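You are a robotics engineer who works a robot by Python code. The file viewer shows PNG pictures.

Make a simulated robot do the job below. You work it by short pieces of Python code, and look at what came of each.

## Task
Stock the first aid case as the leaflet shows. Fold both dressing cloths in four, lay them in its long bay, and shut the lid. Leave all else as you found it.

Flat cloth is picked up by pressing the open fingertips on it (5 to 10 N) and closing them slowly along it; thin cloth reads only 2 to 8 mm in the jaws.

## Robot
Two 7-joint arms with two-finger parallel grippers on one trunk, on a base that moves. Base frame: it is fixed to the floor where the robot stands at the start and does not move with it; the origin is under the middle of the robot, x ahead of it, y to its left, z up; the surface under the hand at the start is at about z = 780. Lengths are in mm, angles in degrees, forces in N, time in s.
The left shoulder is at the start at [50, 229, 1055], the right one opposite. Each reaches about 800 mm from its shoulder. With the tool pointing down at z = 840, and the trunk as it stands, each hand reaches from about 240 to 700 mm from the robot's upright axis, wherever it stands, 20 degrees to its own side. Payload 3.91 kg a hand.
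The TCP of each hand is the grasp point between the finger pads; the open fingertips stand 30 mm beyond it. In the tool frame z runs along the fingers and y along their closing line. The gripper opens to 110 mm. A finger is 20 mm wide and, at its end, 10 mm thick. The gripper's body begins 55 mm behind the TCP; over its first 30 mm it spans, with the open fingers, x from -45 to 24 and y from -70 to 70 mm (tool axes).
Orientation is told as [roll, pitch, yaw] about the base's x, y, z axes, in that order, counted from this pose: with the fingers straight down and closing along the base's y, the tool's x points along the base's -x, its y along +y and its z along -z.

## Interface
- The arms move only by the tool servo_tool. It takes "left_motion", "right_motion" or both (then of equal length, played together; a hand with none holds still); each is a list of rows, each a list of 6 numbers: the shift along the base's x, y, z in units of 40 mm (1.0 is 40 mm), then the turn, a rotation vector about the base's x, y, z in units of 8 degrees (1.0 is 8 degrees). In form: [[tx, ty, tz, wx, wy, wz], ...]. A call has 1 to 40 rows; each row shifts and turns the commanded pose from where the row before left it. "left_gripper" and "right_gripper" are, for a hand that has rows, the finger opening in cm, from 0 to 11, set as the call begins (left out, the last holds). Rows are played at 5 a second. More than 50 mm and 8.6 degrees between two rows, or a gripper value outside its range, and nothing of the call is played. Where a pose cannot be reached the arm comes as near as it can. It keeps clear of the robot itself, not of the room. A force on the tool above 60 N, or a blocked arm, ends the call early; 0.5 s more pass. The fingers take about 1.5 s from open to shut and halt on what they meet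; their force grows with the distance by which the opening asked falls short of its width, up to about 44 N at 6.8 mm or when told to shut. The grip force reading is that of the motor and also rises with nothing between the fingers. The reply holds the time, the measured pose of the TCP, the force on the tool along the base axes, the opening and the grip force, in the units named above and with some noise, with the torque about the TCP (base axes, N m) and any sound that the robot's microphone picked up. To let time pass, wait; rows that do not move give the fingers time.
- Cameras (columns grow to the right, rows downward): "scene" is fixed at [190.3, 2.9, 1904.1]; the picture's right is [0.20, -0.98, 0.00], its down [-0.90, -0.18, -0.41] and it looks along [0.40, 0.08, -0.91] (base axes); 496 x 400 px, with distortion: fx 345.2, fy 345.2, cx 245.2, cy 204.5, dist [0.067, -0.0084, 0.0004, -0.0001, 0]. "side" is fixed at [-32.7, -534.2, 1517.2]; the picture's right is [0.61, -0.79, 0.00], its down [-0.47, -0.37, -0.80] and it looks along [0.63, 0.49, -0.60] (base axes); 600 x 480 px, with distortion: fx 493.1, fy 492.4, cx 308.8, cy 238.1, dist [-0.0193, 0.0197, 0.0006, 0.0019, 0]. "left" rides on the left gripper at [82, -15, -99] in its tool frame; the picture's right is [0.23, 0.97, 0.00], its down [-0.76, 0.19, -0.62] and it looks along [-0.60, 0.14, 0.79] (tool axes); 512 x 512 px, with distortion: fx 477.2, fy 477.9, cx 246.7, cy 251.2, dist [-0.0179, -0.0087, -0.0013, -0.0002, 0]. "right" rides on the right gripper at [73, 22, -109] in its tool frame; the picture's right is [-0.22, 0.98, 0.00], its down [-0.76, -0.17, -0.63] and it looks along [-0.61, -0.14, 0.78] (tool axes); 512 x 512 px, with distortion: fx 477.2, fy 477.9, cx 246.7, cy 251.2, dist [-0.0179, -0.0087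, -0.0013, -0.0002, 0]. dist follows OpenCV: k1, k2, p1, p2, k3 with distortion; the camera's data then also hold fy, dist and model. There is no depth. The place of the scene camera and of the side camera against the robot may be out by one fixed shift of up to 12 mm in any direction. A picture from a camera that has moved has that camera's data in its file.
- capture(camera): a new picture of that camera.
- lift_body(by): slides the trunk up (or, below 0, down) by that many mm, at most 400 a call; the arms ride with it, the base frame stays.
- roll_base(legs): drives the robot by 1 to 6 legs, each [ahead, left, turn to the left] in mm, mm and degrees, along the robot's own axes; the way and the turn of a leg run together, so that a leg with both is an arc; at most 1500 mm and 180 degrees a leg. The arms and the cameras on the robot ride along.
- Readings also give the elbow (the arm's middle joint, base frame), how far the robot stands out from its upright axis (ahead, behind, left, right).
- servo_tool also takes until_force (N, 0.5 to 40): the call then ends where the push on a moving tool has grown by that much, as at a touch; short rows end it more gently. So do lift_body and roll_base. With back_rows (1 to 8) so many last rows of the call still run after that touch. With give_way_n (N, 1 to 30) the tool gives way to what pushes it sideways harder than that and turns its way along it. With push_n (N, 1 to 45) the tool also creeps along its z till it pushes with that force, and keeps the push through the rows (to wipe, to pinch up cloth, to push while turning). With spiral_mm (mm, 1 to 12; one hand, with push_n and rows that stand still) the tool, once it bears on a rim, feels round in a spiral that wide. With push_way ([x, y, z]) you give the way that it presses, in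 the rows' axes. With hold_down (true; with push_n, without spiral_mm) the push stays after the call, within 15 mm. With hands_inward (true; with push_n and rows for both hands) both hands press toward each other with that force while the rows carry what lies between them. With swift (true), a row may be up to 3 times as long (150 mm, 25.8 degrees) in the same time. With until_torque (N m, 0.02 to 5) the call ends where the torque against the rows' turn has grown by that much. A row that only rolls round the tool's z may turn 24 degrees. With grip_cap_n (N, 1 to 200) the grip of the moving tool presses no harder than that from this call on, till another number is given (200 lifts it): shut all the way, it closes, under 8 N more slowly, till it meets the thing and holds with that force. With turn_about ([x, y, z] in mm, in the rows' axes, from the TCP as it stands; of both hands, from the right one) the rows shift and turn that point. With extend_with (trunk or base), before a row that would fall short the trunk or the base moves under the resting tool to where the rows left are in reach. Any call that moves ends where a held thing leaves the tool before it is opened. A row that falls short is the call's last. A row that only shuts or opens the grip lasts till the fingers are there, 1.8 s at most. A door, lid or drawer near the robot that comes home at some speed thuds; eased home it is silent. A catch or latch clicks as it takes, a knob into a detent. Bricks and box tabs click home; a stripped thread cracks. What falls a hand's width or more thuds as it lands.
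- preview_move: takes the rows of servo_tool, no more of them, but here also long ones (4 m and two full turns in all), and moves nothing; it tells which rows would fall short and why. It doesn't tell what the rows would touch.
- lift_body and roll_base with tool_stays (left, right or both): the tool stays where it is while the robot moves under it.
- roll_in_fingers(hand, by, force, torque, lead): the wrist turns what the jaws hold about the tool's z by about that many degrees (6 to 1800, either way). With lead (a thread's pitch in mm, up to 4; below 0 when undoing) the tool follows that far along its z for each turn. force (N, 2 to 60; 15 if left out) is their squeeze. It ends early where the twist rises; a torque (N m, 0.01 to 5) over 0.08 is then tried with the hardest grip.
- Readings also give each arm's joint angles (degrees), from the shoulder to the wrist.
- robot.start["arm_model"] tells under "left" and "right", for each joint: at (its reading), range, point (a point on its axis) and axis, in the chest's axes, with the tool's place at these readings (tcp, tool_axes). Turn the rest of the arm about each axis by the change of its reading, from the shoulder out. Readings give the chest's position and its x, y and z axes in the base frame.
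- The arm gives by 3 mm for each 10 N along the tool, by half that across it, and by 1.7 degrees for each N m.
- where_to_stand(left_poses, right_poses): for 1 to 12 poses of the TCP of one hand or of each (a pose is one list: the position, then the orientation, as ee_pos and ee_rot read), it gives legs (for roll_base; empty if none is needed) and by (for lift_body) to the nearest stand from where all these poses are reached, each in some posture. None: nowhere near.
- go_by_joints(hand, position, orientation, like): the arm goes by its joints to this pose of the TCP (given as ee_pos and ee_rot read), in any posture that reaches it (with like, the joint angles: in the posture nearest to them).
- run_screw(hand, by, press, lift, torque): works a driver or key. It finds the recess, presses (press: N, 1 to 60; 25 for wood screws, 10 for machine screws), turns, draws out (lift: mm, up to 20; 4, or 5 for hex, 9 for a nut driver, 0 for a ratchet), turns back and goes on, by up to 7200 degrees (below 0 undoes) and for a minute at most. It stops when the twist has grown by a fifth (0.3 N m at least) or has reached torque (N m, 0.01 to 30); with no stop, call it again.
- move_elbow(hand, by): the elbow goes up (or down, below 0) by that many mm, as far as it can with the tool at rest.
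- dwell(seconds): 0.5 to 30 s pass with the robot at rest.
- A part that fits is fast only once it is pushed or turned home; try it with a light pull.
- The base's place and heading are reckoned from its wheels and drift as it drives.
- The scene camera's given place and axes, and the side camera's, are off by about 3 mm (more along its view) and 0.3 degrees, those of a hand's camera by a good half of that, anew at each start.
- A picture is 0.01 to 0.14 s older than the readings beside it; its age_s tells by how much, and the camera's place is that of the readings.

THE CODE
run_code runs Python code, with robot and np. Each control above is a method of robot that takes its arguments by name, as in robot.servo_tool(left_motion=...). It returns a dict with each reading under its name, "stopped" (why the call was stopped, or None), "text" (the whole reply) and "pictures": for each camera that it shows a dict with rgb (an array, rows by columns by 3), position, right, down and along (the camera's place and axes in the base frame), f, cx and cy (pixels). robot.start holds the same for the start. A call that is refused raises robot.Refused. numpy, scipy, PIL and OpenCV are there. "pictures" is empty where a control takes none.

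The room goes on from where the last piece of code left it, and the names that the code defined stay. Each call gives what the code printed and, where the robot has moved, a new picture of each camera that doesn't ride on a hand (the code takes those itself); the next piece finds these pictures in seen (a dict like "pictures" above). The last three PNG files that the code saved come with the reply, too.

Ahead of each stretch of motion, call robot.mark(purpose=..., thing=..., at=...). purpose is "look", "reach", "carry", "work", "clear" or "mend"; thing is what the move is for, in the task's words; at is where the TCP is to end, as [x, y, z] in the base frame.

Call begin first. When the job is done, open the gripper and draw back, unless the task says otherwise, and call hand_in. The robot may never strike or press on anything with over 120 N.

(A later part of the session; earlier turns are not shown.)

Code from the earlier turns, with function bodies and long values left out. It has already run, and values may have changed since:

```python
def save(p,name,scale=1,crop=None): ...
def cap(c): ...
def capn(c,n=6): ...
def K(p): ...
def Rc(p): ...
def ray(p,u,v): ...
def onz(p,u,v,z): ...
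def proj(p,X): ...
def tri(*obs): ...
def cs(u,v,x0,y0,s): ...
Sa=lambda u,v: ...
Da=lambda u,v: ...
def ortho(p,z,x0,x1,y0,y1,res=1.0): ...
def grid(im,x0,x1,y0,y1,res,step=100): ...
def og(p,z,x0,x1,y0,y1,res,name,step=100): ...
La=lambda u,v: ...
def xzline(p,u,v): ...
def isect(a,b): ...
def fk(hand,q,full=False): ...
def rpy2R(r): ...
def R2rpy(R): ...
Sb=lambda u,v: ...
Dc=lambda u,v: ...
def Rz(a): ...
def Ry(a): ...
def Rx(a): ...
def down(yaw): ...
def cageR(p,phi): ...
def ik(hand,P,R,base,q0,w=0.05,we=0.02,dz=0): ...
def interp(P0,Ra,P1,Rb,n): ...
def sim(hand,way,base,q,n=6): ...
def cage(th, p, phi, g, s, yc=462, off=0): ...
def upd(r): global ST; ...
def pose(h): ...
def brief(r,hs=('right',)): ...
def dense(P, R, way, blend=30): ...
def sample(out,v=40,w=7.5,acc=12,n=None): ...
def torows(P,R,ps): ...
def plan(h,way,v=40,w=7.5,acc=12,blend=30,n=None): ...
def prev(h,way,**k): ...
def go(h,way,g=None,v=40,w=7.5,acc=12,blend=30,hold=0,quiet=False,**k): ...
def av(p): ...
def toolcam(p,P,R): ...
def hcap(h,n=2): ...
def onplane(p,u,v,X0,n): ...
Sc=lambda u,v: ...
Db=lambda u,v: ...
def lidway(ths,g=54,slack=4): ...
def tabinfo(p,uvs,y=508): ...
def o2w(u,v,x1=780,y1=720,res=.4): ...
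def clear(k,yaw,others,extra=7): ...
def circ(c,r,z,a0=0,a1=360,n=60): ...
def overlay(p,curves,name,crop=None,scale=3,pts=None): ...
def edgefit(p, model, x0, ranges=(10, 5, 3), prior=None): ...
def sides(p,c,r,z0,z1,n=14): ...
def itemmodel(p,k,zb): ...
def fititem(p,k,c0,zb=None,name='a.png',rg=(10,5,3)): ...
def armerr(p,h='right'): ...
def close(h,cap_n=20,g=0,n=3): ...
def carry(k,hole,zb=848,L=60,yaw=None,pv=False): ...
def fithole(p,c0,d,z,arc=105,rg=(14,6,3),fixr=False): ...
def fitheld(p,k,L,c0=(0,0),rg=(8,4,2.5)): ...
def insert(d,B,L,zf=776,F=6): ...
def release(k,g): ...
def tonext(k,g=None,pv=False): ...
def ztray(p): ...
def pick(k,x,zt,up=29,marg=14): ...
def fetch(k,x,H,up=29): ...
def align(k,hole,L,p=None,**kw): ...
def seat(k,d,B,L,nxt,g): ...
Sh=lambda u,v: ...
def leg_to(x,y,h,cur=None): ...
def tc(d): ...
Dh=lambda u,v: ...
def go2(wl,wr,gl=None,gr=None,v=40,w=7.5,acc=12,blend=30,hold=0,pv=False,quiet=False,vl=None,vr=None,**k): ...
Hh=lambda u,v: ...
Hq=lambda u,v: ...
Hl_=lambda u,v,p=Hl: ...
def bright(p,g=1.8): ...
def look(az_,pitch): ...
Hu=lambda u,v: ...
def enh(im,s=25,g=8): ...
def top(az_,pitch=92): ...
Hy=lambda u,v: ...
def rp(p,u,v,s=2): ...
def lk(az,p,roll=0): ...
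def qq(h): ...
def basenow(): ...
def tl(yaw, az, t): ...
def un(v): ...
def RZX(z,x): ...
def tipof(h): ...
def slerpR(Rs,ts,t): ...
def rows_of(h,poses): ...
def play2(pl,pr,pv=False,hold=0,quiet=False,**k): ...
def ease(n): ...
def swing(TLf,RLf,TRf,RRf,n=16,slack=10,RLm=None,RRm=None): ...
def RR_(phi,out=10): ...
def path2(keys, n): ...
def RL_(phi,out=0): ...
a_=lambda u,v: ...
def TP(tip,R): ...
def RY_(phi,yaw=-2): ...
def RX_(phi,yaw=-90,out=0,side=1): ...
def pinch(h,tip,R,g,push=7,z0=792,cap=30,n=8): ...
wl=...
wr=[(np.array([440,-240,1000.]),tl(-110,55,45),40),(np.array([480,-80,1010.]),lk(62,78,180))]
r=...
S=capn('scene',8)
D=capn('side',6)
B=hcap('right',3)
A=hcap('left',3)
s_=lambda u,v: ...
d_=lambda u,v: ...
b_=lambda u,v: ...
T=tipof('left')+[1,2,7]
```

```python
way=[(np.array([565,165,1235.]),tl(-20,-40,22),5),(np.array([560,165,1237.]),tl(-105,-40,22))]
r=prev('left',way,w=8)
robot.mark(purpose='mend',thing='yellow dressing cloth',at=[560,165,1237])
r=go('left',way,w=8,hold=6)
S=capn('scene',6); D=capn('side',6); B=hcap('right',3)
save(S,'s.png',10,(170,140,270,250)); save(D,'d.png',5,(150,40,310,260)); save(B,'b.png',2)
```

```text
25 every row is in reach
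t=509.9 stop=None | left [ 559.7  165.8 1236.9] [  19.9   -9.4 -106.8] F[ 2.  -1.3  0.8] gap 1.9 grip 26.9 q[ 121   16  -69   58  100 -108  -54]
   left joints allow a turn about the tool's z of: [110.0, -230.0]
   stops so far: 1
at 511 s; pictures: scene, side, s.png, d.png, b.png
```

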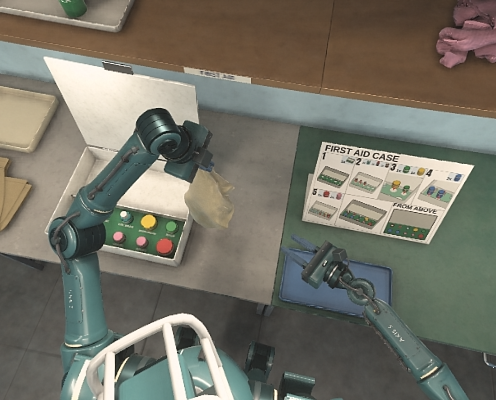

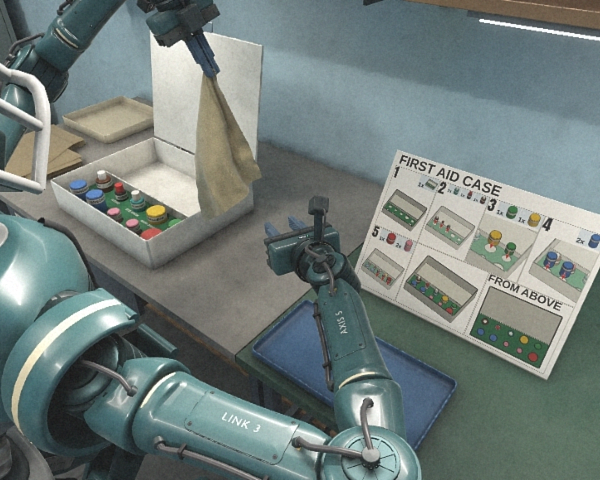

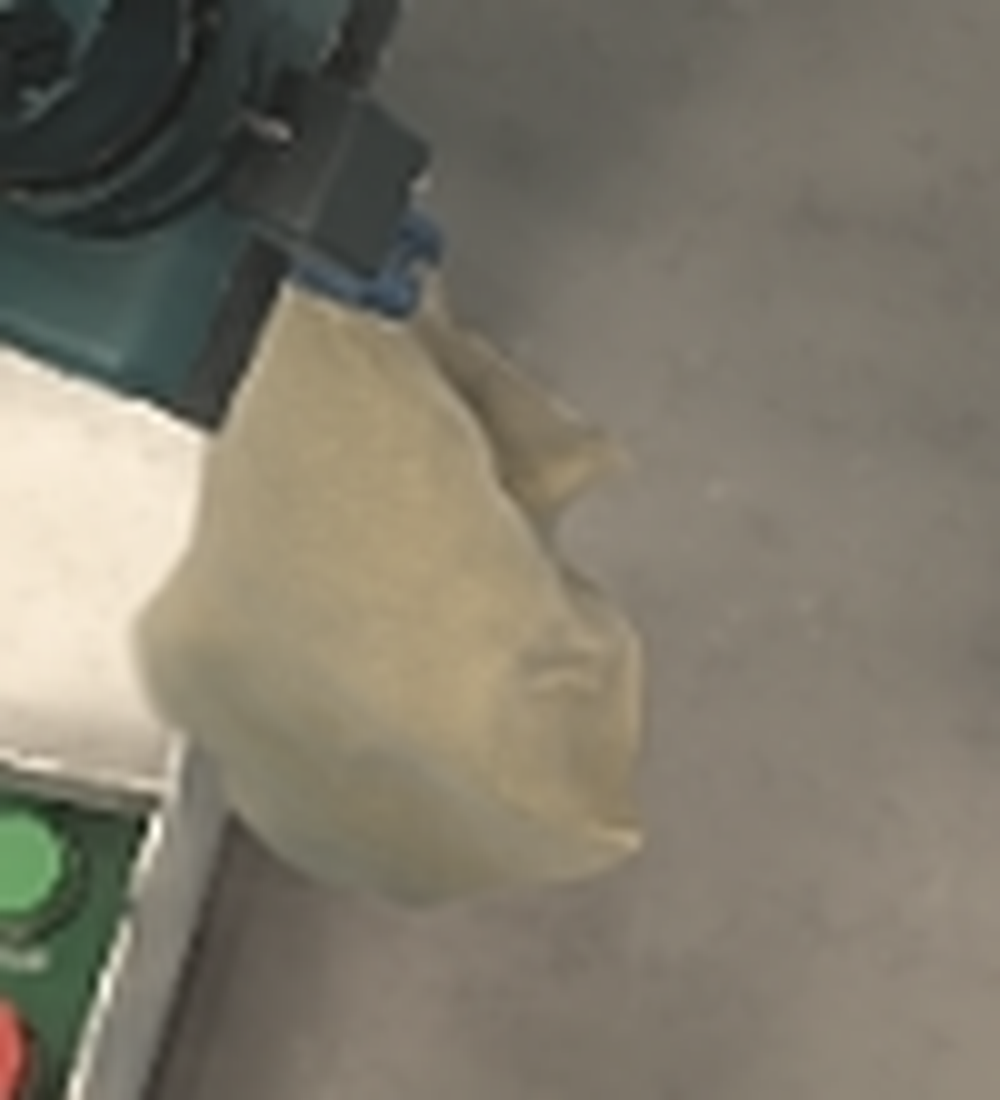

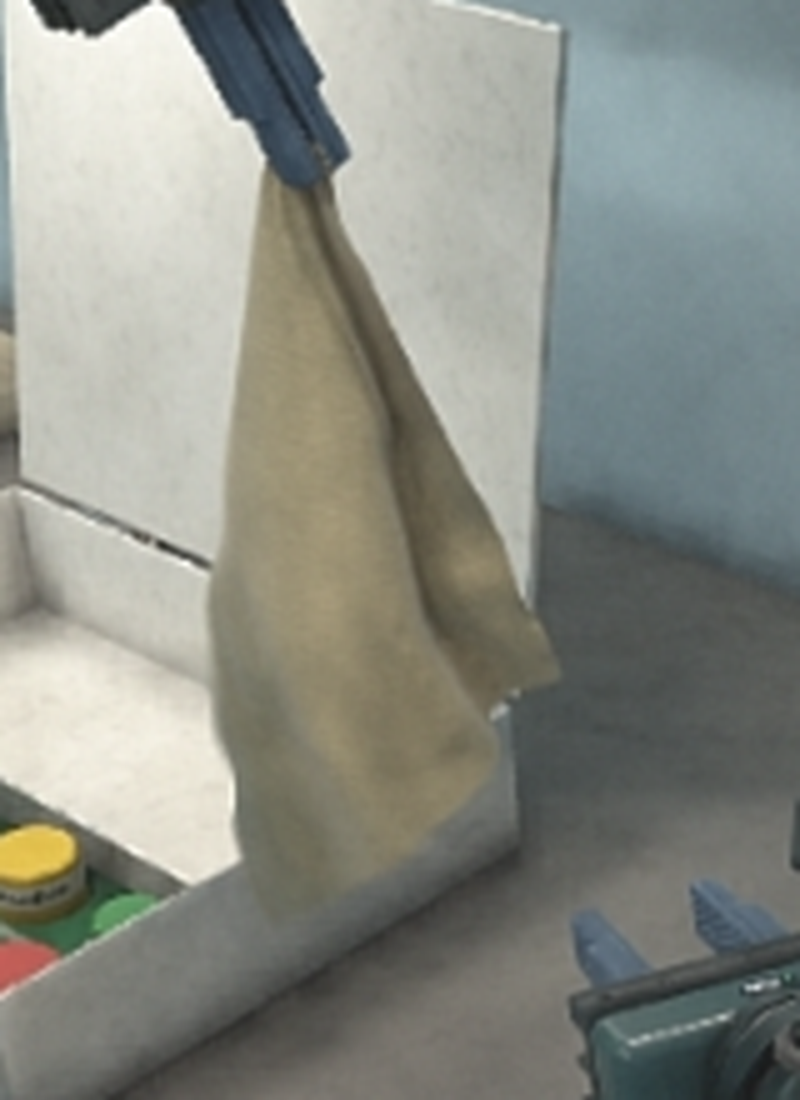

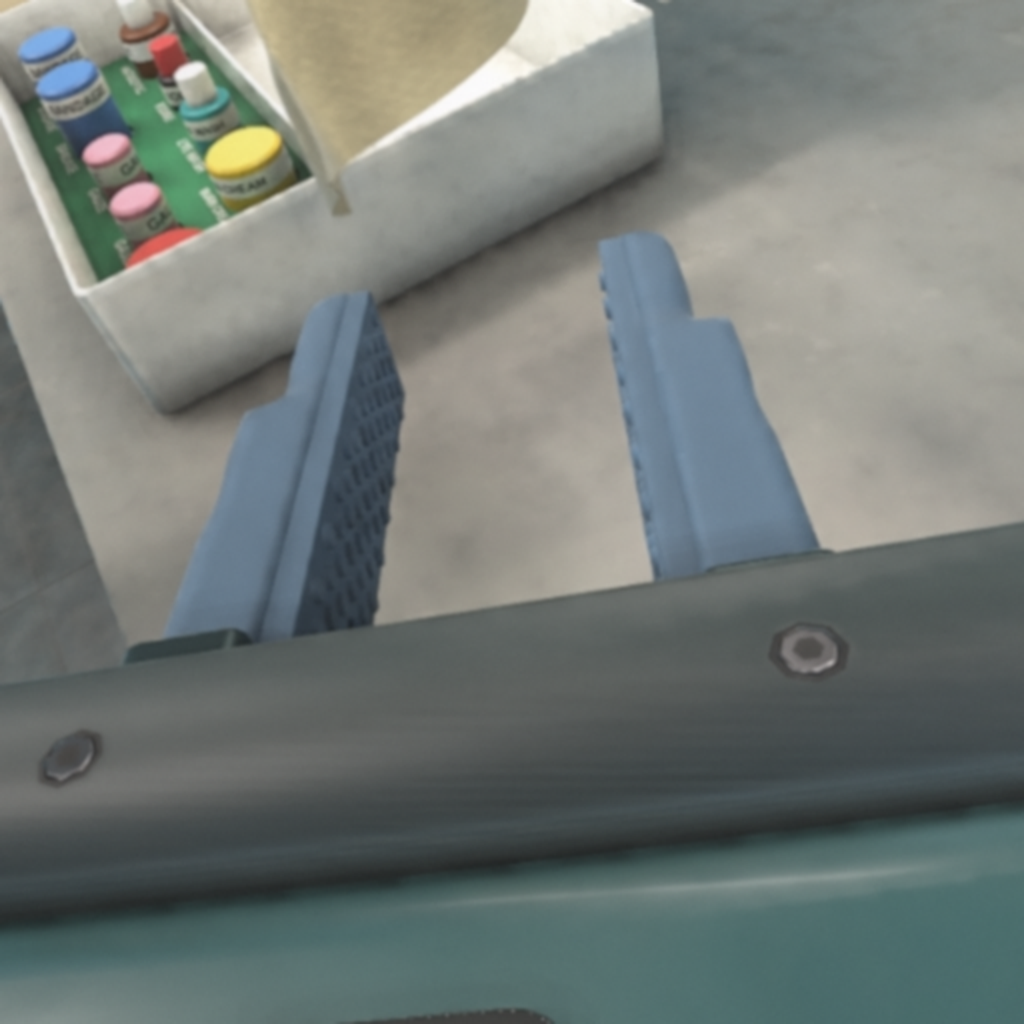

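```python
S=capn('scene',6); D=capn('side',6)
s_=lambda u,v:(S,)+cs(u,v,170,140,10)
T=tipof('left')+[1,2,7]
X,e=tri(s_(625,458),d_(562,680));print(X,e,np.linalg.norm(X-T))
way=[(np.array([565,165,1262.]),tl(-160,-40,24))]
r=prev('left',way,w=7)
r=go('left',way,w=7,hold=6)
S=capn('scene',6); D=capn('side',6); B=hcap('right',3)
save(S,'s.png',10,(170,140,270,250)); save(D,'d.png',5,(150,40,310,260)); save(B,'b.png',2)
```

```text
[653.6 134.5 975.2] [2.9, 2.9] 256.56252536872114
11 every row is in reach
t=515.3 stop=None | left [ 565.1  165.2 1262.2] [  21.4   11.6 -157.6] F[ 2.8 -2.1  1.4] gap 1.9 grip 27.1 q[ 124   13  -68   51   98 -108 -112]
   left joints allow a turn about the tool's z of: [60.0, -290.0]
   stops so far: 1
at 515 s; pictures: scene, side, s.png, d.png, b.png
```

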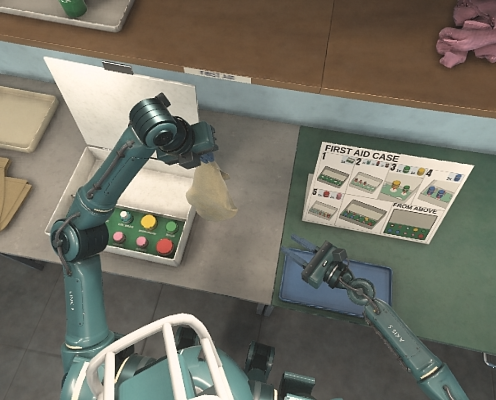

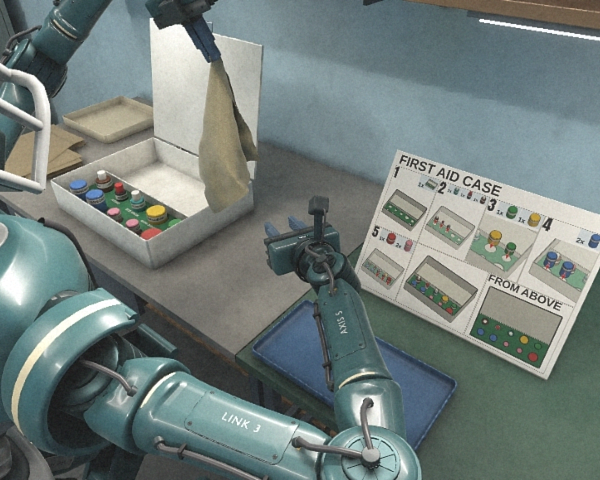

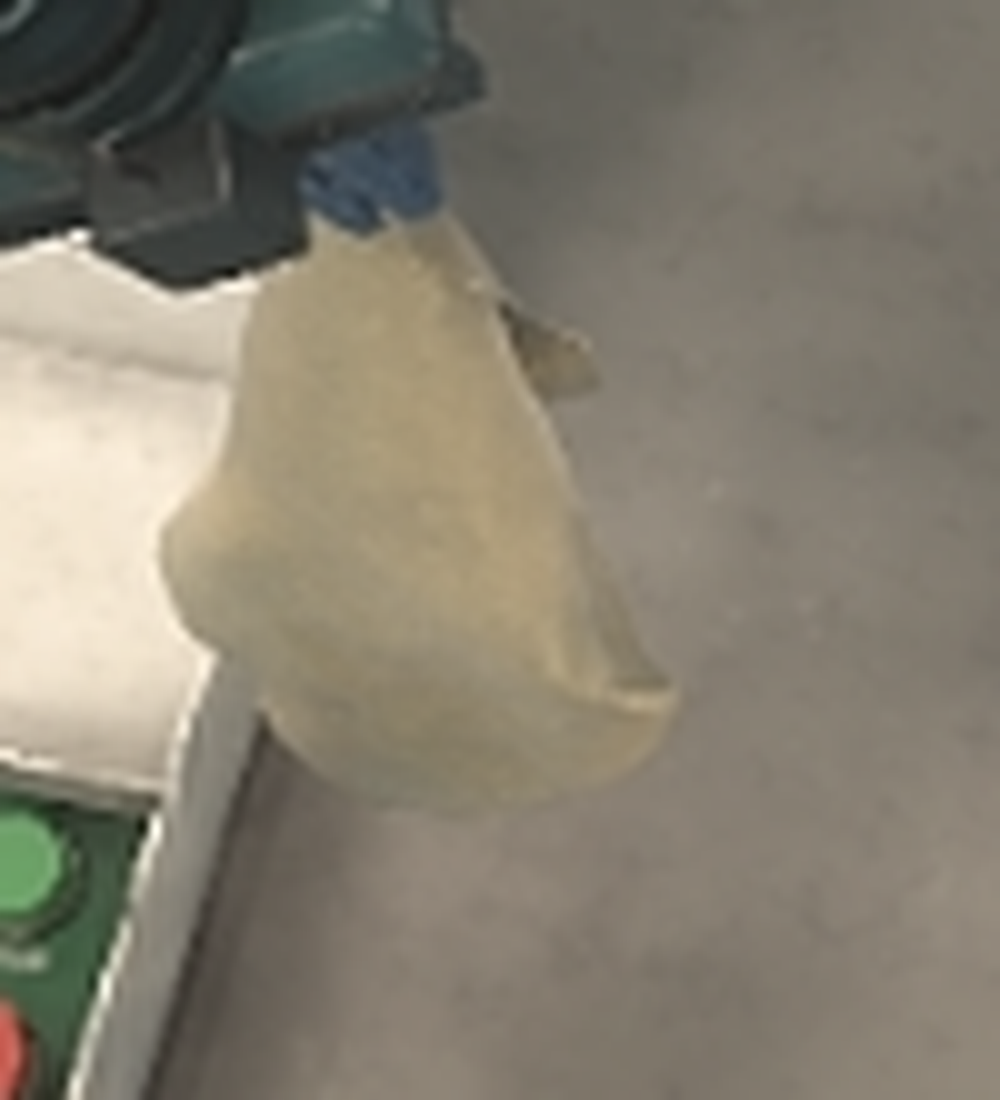

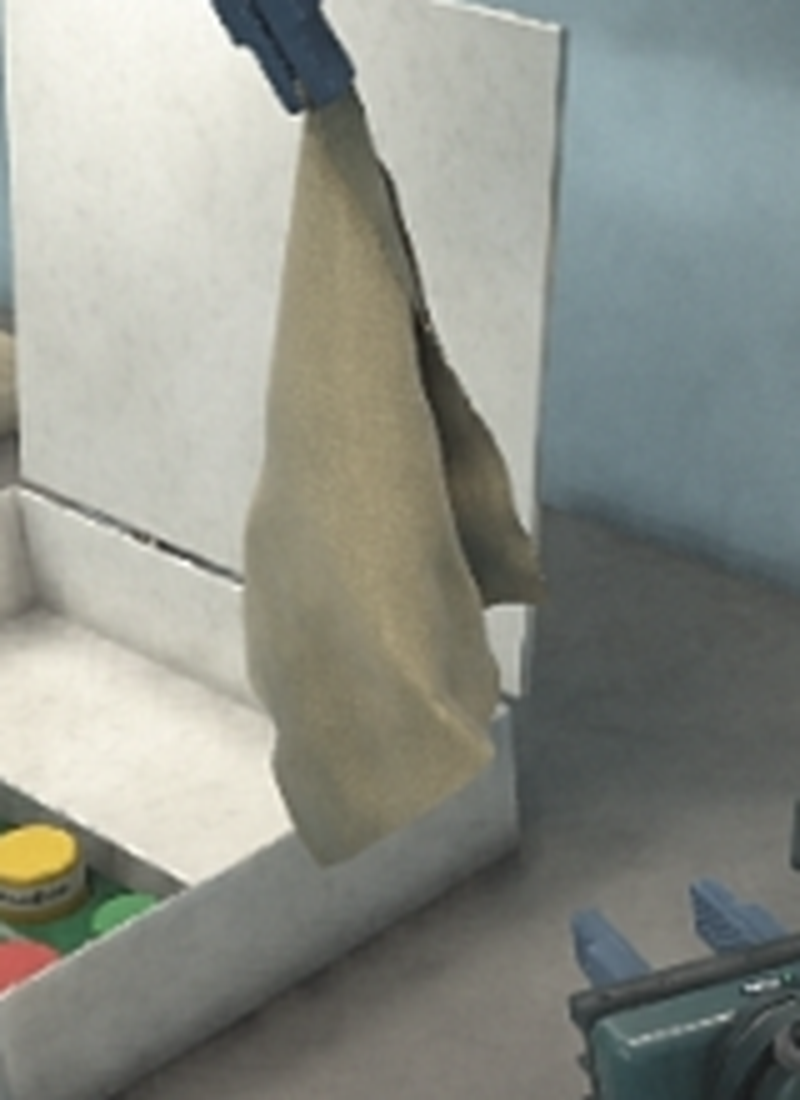

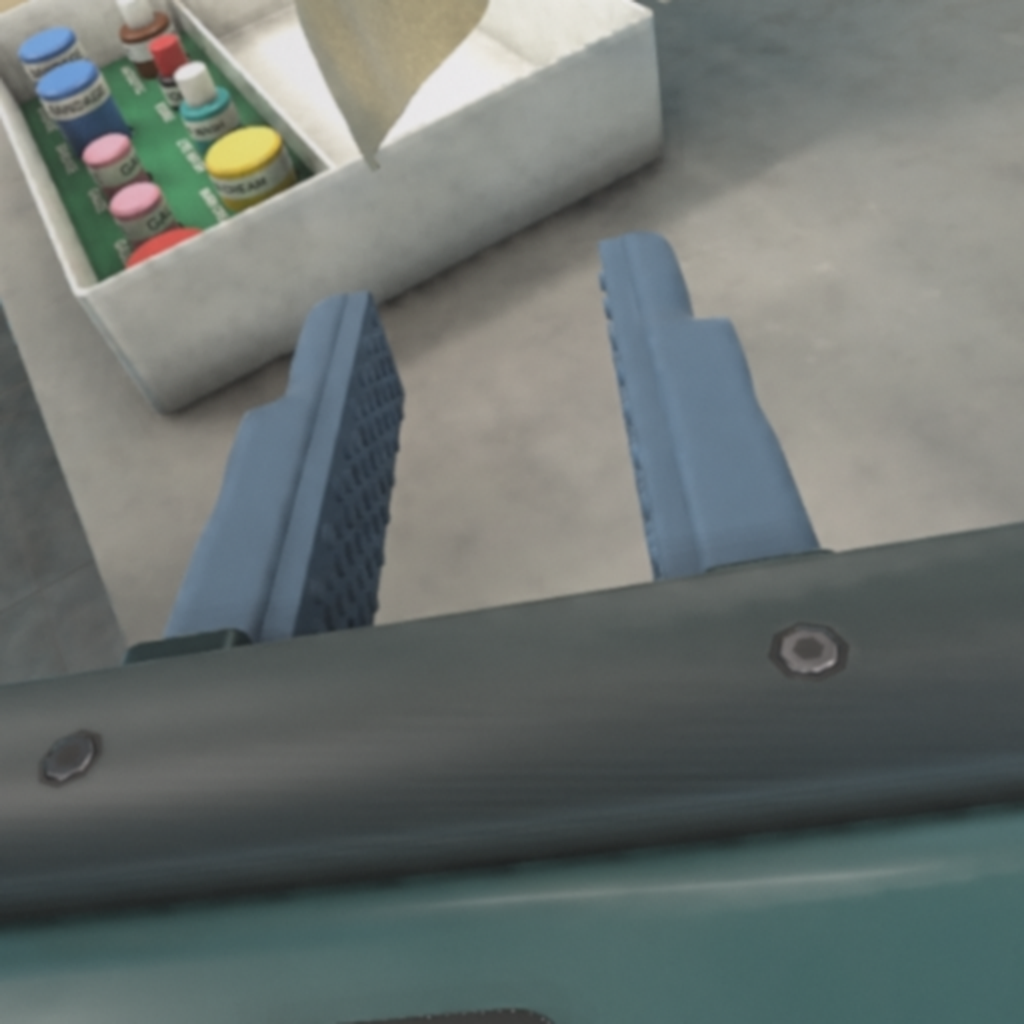

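```python
S=capn('scene',8); D=capn('side',6)
T=tipof('left')+[1,2,7]
X,e=tri(s_(600,385),d_(545,605));print(X,e,np.linalg.norm(X-T))
X2,e=tri(s_(545,400),d_(485,605));print(X2,e)
print(tri(s_(675,695),d_(492,752)))
Bc=X-[2,4,7]
Rg=lk(85,76,180)
way=[(np.array([570,-20,1015.]),lk(75,77,180),30),(Bc-Rg@[-9,0,105],Rg)]
r=prev('right',way)
robot.mark(purpose='mend',thing='yellow dressing cloth, second corner',at=[float(x) for x in Bc])
if 'every row' in r['text']: r=go('right',way,v=30,hold=1)
S=capn('scene',6); D=capn('side',6); B=hcap('right',3)
save(S,'s.png',10,(180,140,280,250)); save(D,'d.png',5,(170,60,330,260)); save(B,'b.png',2)
```

```text
[ 657.3  143.  1008.9] [1.0, 1.0] 247.44323768006763
[ 643.4  159.6 1011.5] [3.7, 3.7]
(array([575.6, 102.1, 987.5]), [3.3, 3.3])
9 every row is in reach
t=517.7 stop=None | right [ 645.9   40.2 1036.2] [ -1.2  76.1 -95.9] F[ 0.  -0.6  0. ] gap 33.8 grip 0.1 q[  98   32 -100   66   -7   53  -82]
   right joints allow a turn about the tool's z of: [280.0, -110.0]
   stops so far: 1
at 518 s; pictures: scene, side, s.png, d.png, b.png
```

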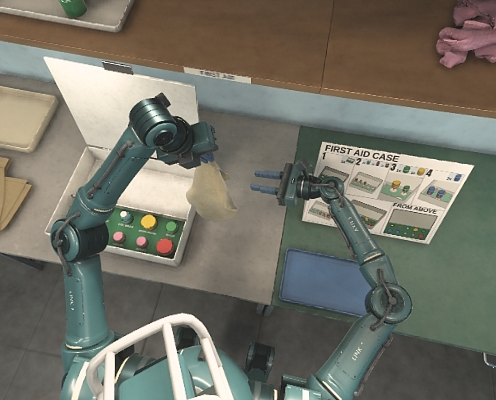

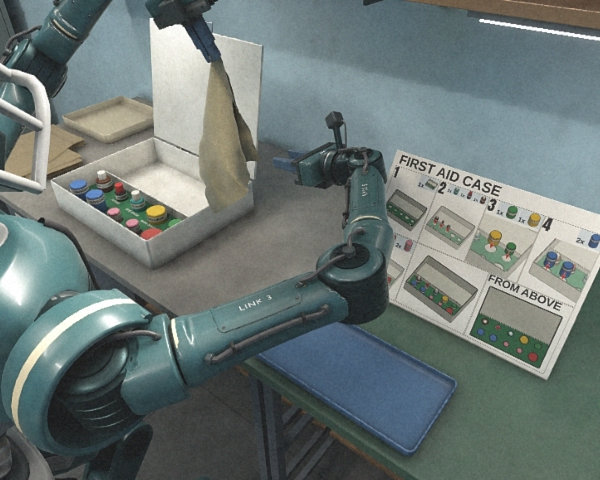

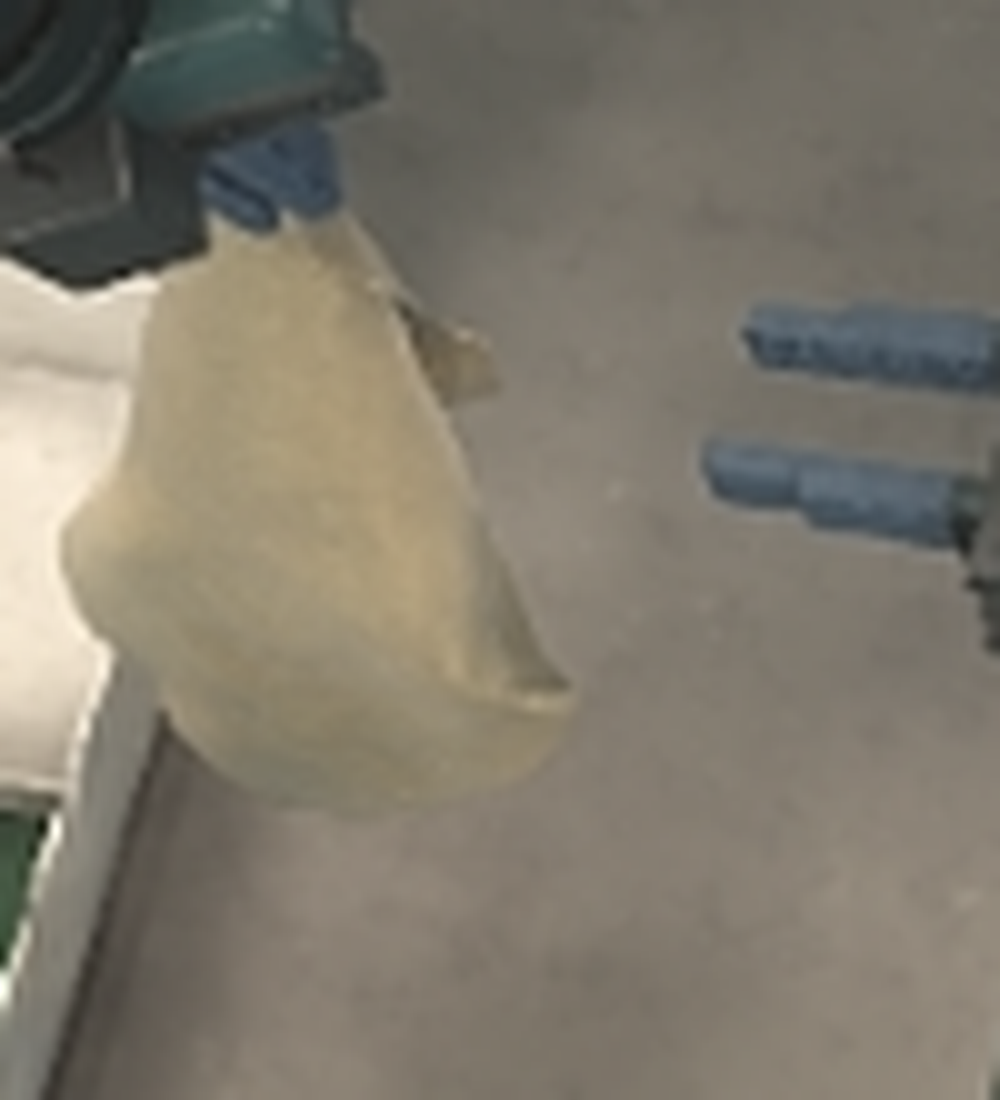

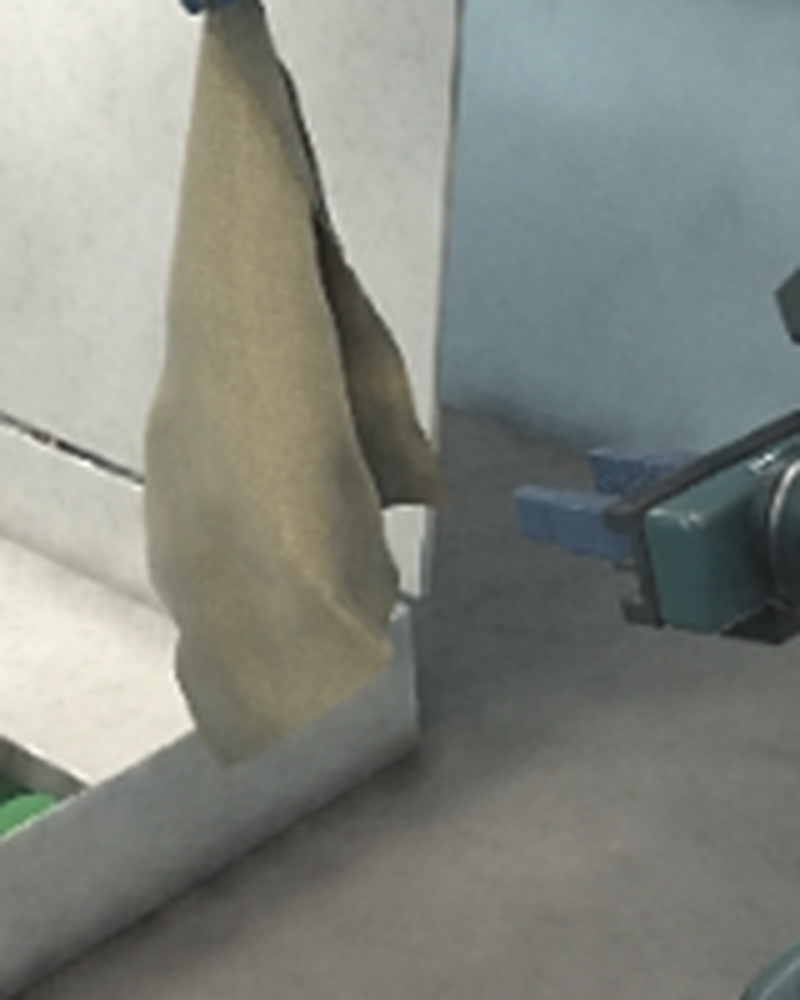

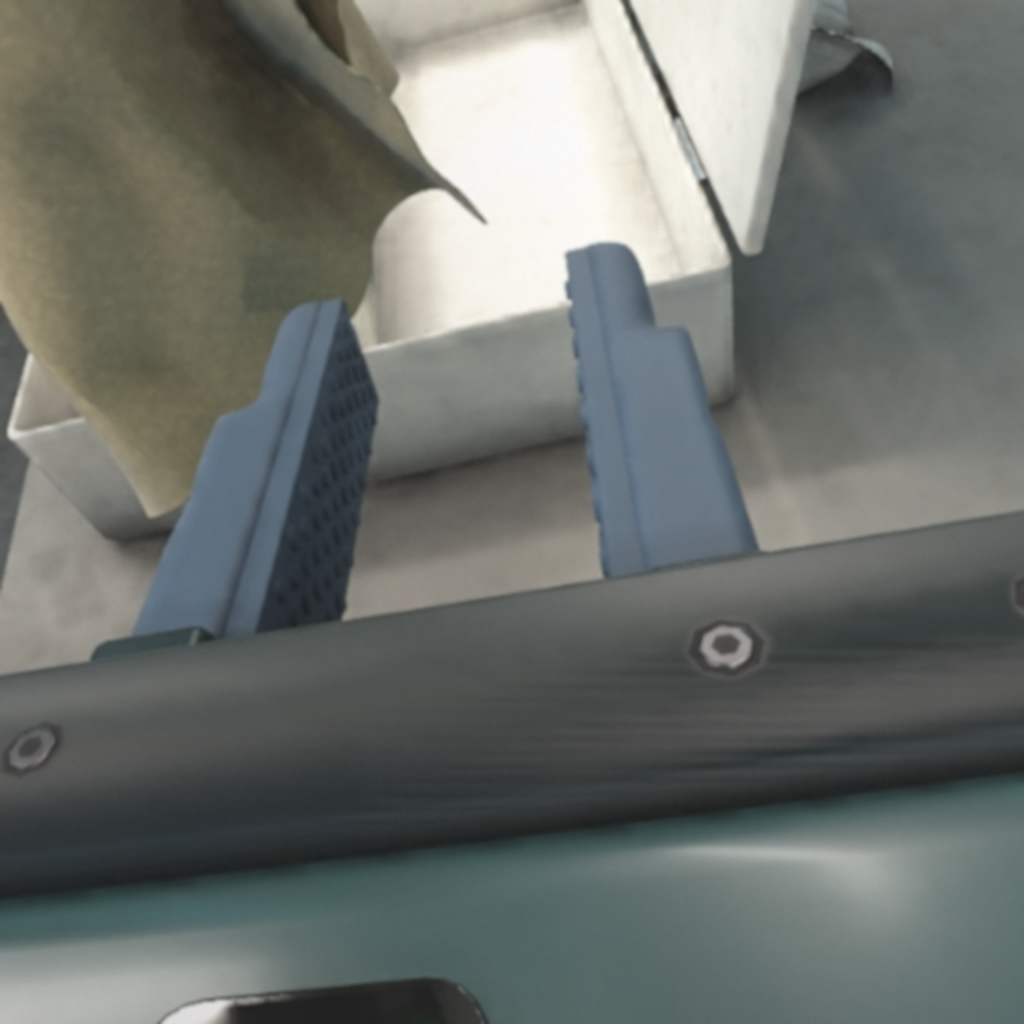

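```python
s_=lambda u,v:(S,)+cs(u,v,180,140,10)
d_=lambda u,v:(D,)+cs(u,v,170,60,5)
b_=lambda u,v:(B,)+cs(u,v,0,0,2)
P,R=pose('right')
for nm,a,b,c in [('corner',(500,388),(487,223),(447,506)),('ltip',(706,440),(318,303),(518,486)),('rtip',(750,310),(598,244),(594,450))]:
    X,e=tri(s_(*a),b_(*b));X2,e2=tri(s_(*a),d_(*c));X3,e3=tri(b_(*b),d_(*c));print(nm,np.round(R.T@(X-P),1),e,np.round(R.T@(X2-P),1),e2,np.round(R.T@(X3-P),1),e3)
n=un(np.cross(ray(*b_(487,223))[1],ray(*b_(410,150))[1]));print(n,R.T@n)
print(tri(s_(470,330),d_(402,350)))
```

```text
corner [-12.7   2.3 109.6] [4.5, 4.5] [ -2.4   3.  106.6] [1.6, 1.6] [-5.  -0.  97.7] [5.6, 5.6]
ltip [ 12.4 -18.8  31.7] [4.3, 4.3] [ 21.4 -17.9  30.4] [1.7, 1.7] [ 18.6 -19.5  23.3] [5.2, 5.2]
rtip [11.4 25.4 32.5] [4.0, 4.0] [21.9 25.2 29.4] [1.8, 1.8] [20.  21.7 20.2] [5.1, 5.1]
[0.8 0.3 0.4] [0.5 0.8 0.3]
(array([ 632.2,  140.4, 1090.2]), [3.6, 3.6])
at 518 s; pictures: none, as the robot has not moved
```

```python
P,R=pose('right')
Bc=P+R@[-14,-0.5,107]
y=un(R@[0.45,0.87,0.16]);z=R[:,2]-(R[:,2]@y)*y;z=un(z);Rg=np.c_[np.cross(y,z),y,z]
print(Bc,np.round(Rg,2))
way=[(Bc-Rg@[-9,0,45],Rg)]
r=prev('right',way+[(Bc-Rg@[-9,0,10],Rg)])
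if 'every row' in r['text']: r=go('right',way,v=18,w=6,hold=1)
S=capn('scene',6); D=capn('side',6); B=hcap('right',3)
save(S,'s.png',10,(180,140,280,250)); save(D,'d.png',7,(210,100,320,220)); save(B,'b.png',2)
```

```text
[653.5 140.4 996.9] [[-0.4  0.9 -0.1]
 [ 0.2  0.2  0.9]
 [ 0.9  0.4 -0.3]]
8 every row is in reach
t=519.6 stop=None | right [ 653.1   99.4 1018.2] [ 52.6  59.7 -29.5] F[ 0.2 -0.4 -0.3] gap 33.8 grip 0.1 q[  94   18  -95   49  -15   64 -106]
   right joints allow a turn about the tool's z of: [300.0, -70.0]
   stops so far: 1
at 520 s; pictures: scene, side, s.png, d.png, b.png
```

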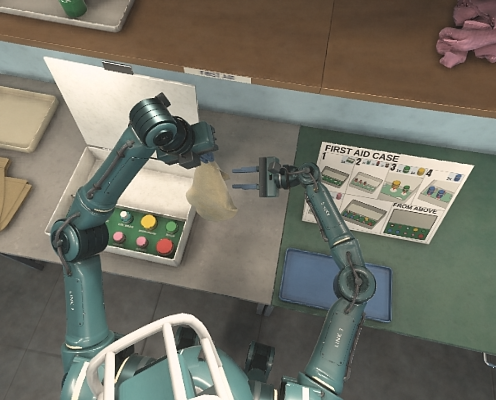

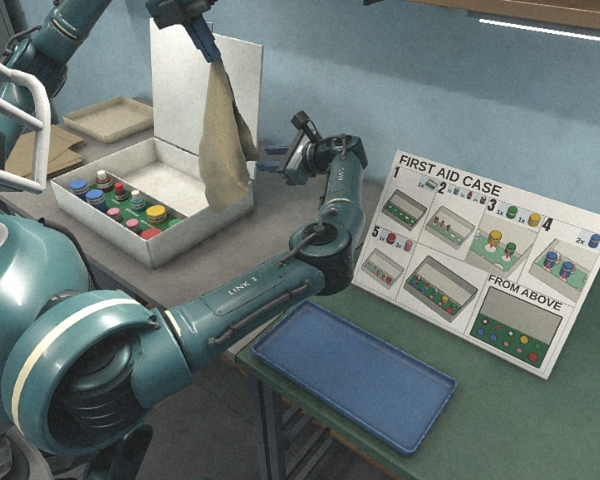

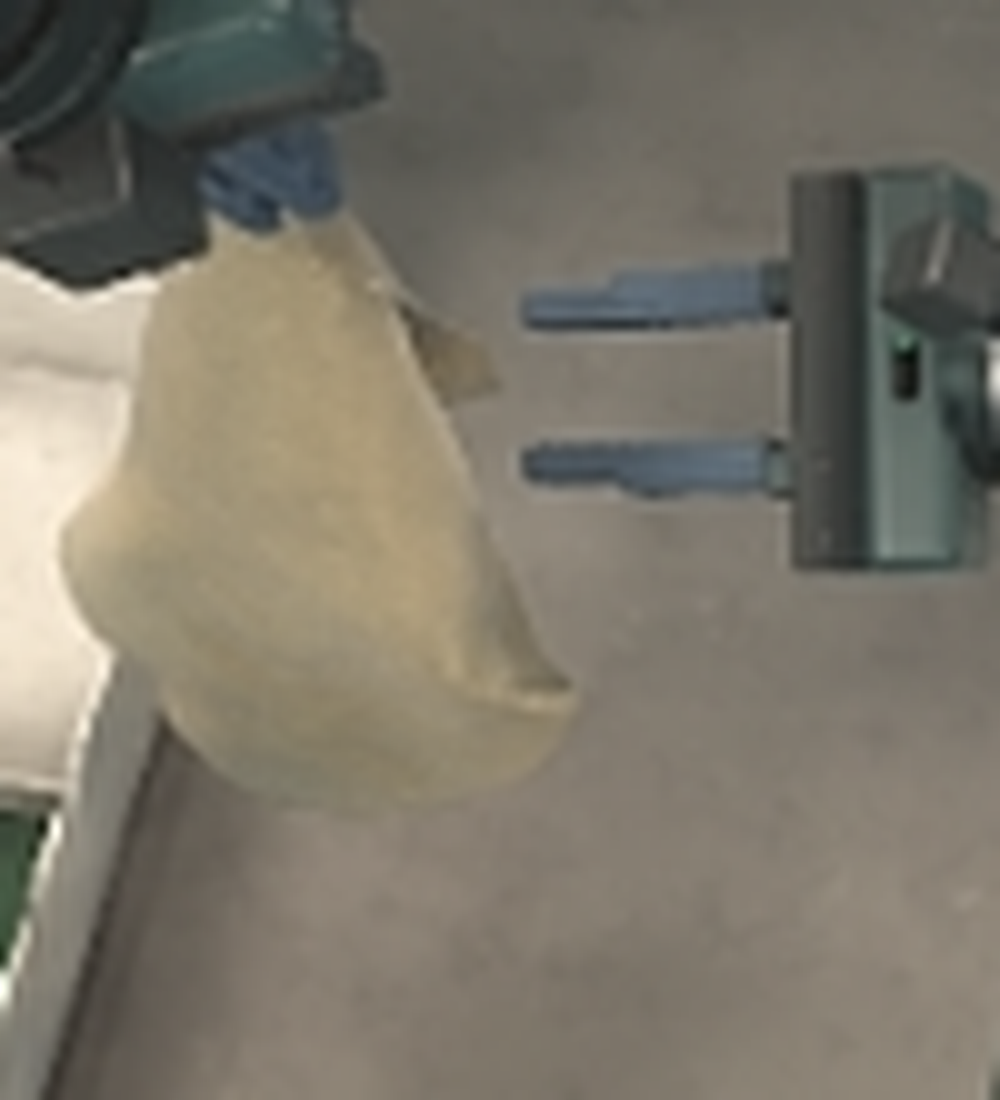

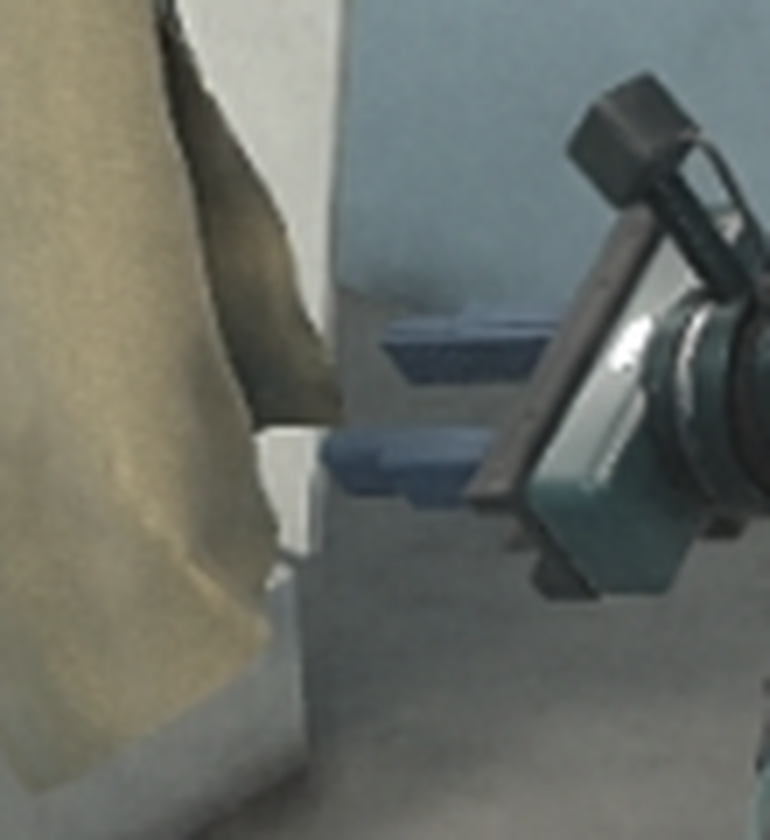

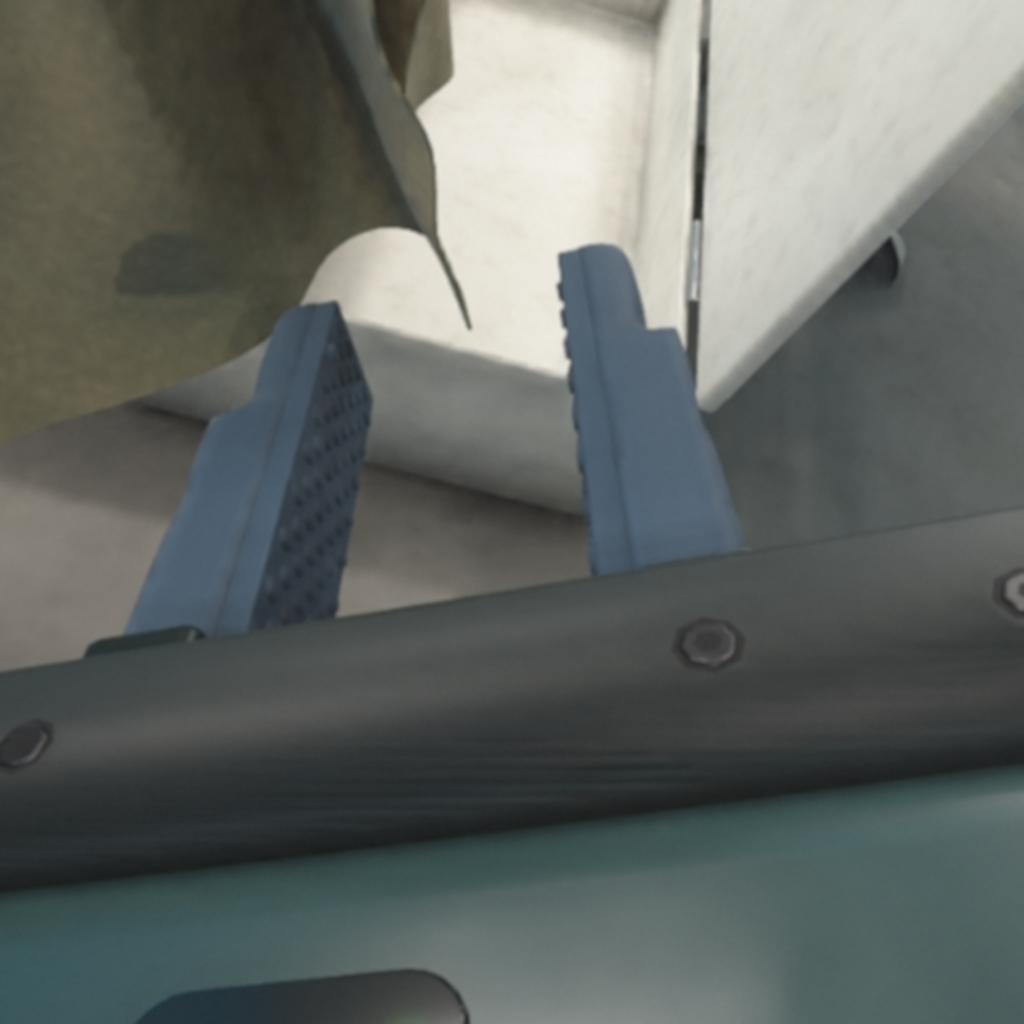

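```python
P,R=pose('right')
r=go('right',[(P+R@[2,-3,32],R)],v=12)
B=hcap('right',2);save(B,'b0.png',2)
r=close('right',30,0,4)
S=capn('scene',4); D=capn('side',4); B=hcap('right',3);A=hcap('left',3)
save(B,'b.png',2);save(A,'a.png',2)
print(np.linalg.norm(tipof('left')-tipof('right')))
```

```text
t=520.7 stop=None | right [ 647.4  130.1 1009.6] [ 52.6  59.7 -29.5] F[ 0.5 -0.3  0.1] gap 33.8 grip 0.1 q[  93   16  -94   50  -16   61 -105]
   right joints allow a turn about the tool's z of: [300.0, -70.0]
   stops so far: 1
t=522.8 stop=None | right [ 647.6  130.2 1009.5] [ 52.6  59.7 -29.6] F[ 0.5 -0.5  0. ] gap 1.8 grip 26.3 q[  93   16  -94   50  -16   61 -105]
   right joints allow a turn about the tool's z of: [300.0, -70.0]
   stops so far: 1
245.2092730202112
at 523 s; pictures: scene, side, b0.png, b.png, a.png
```

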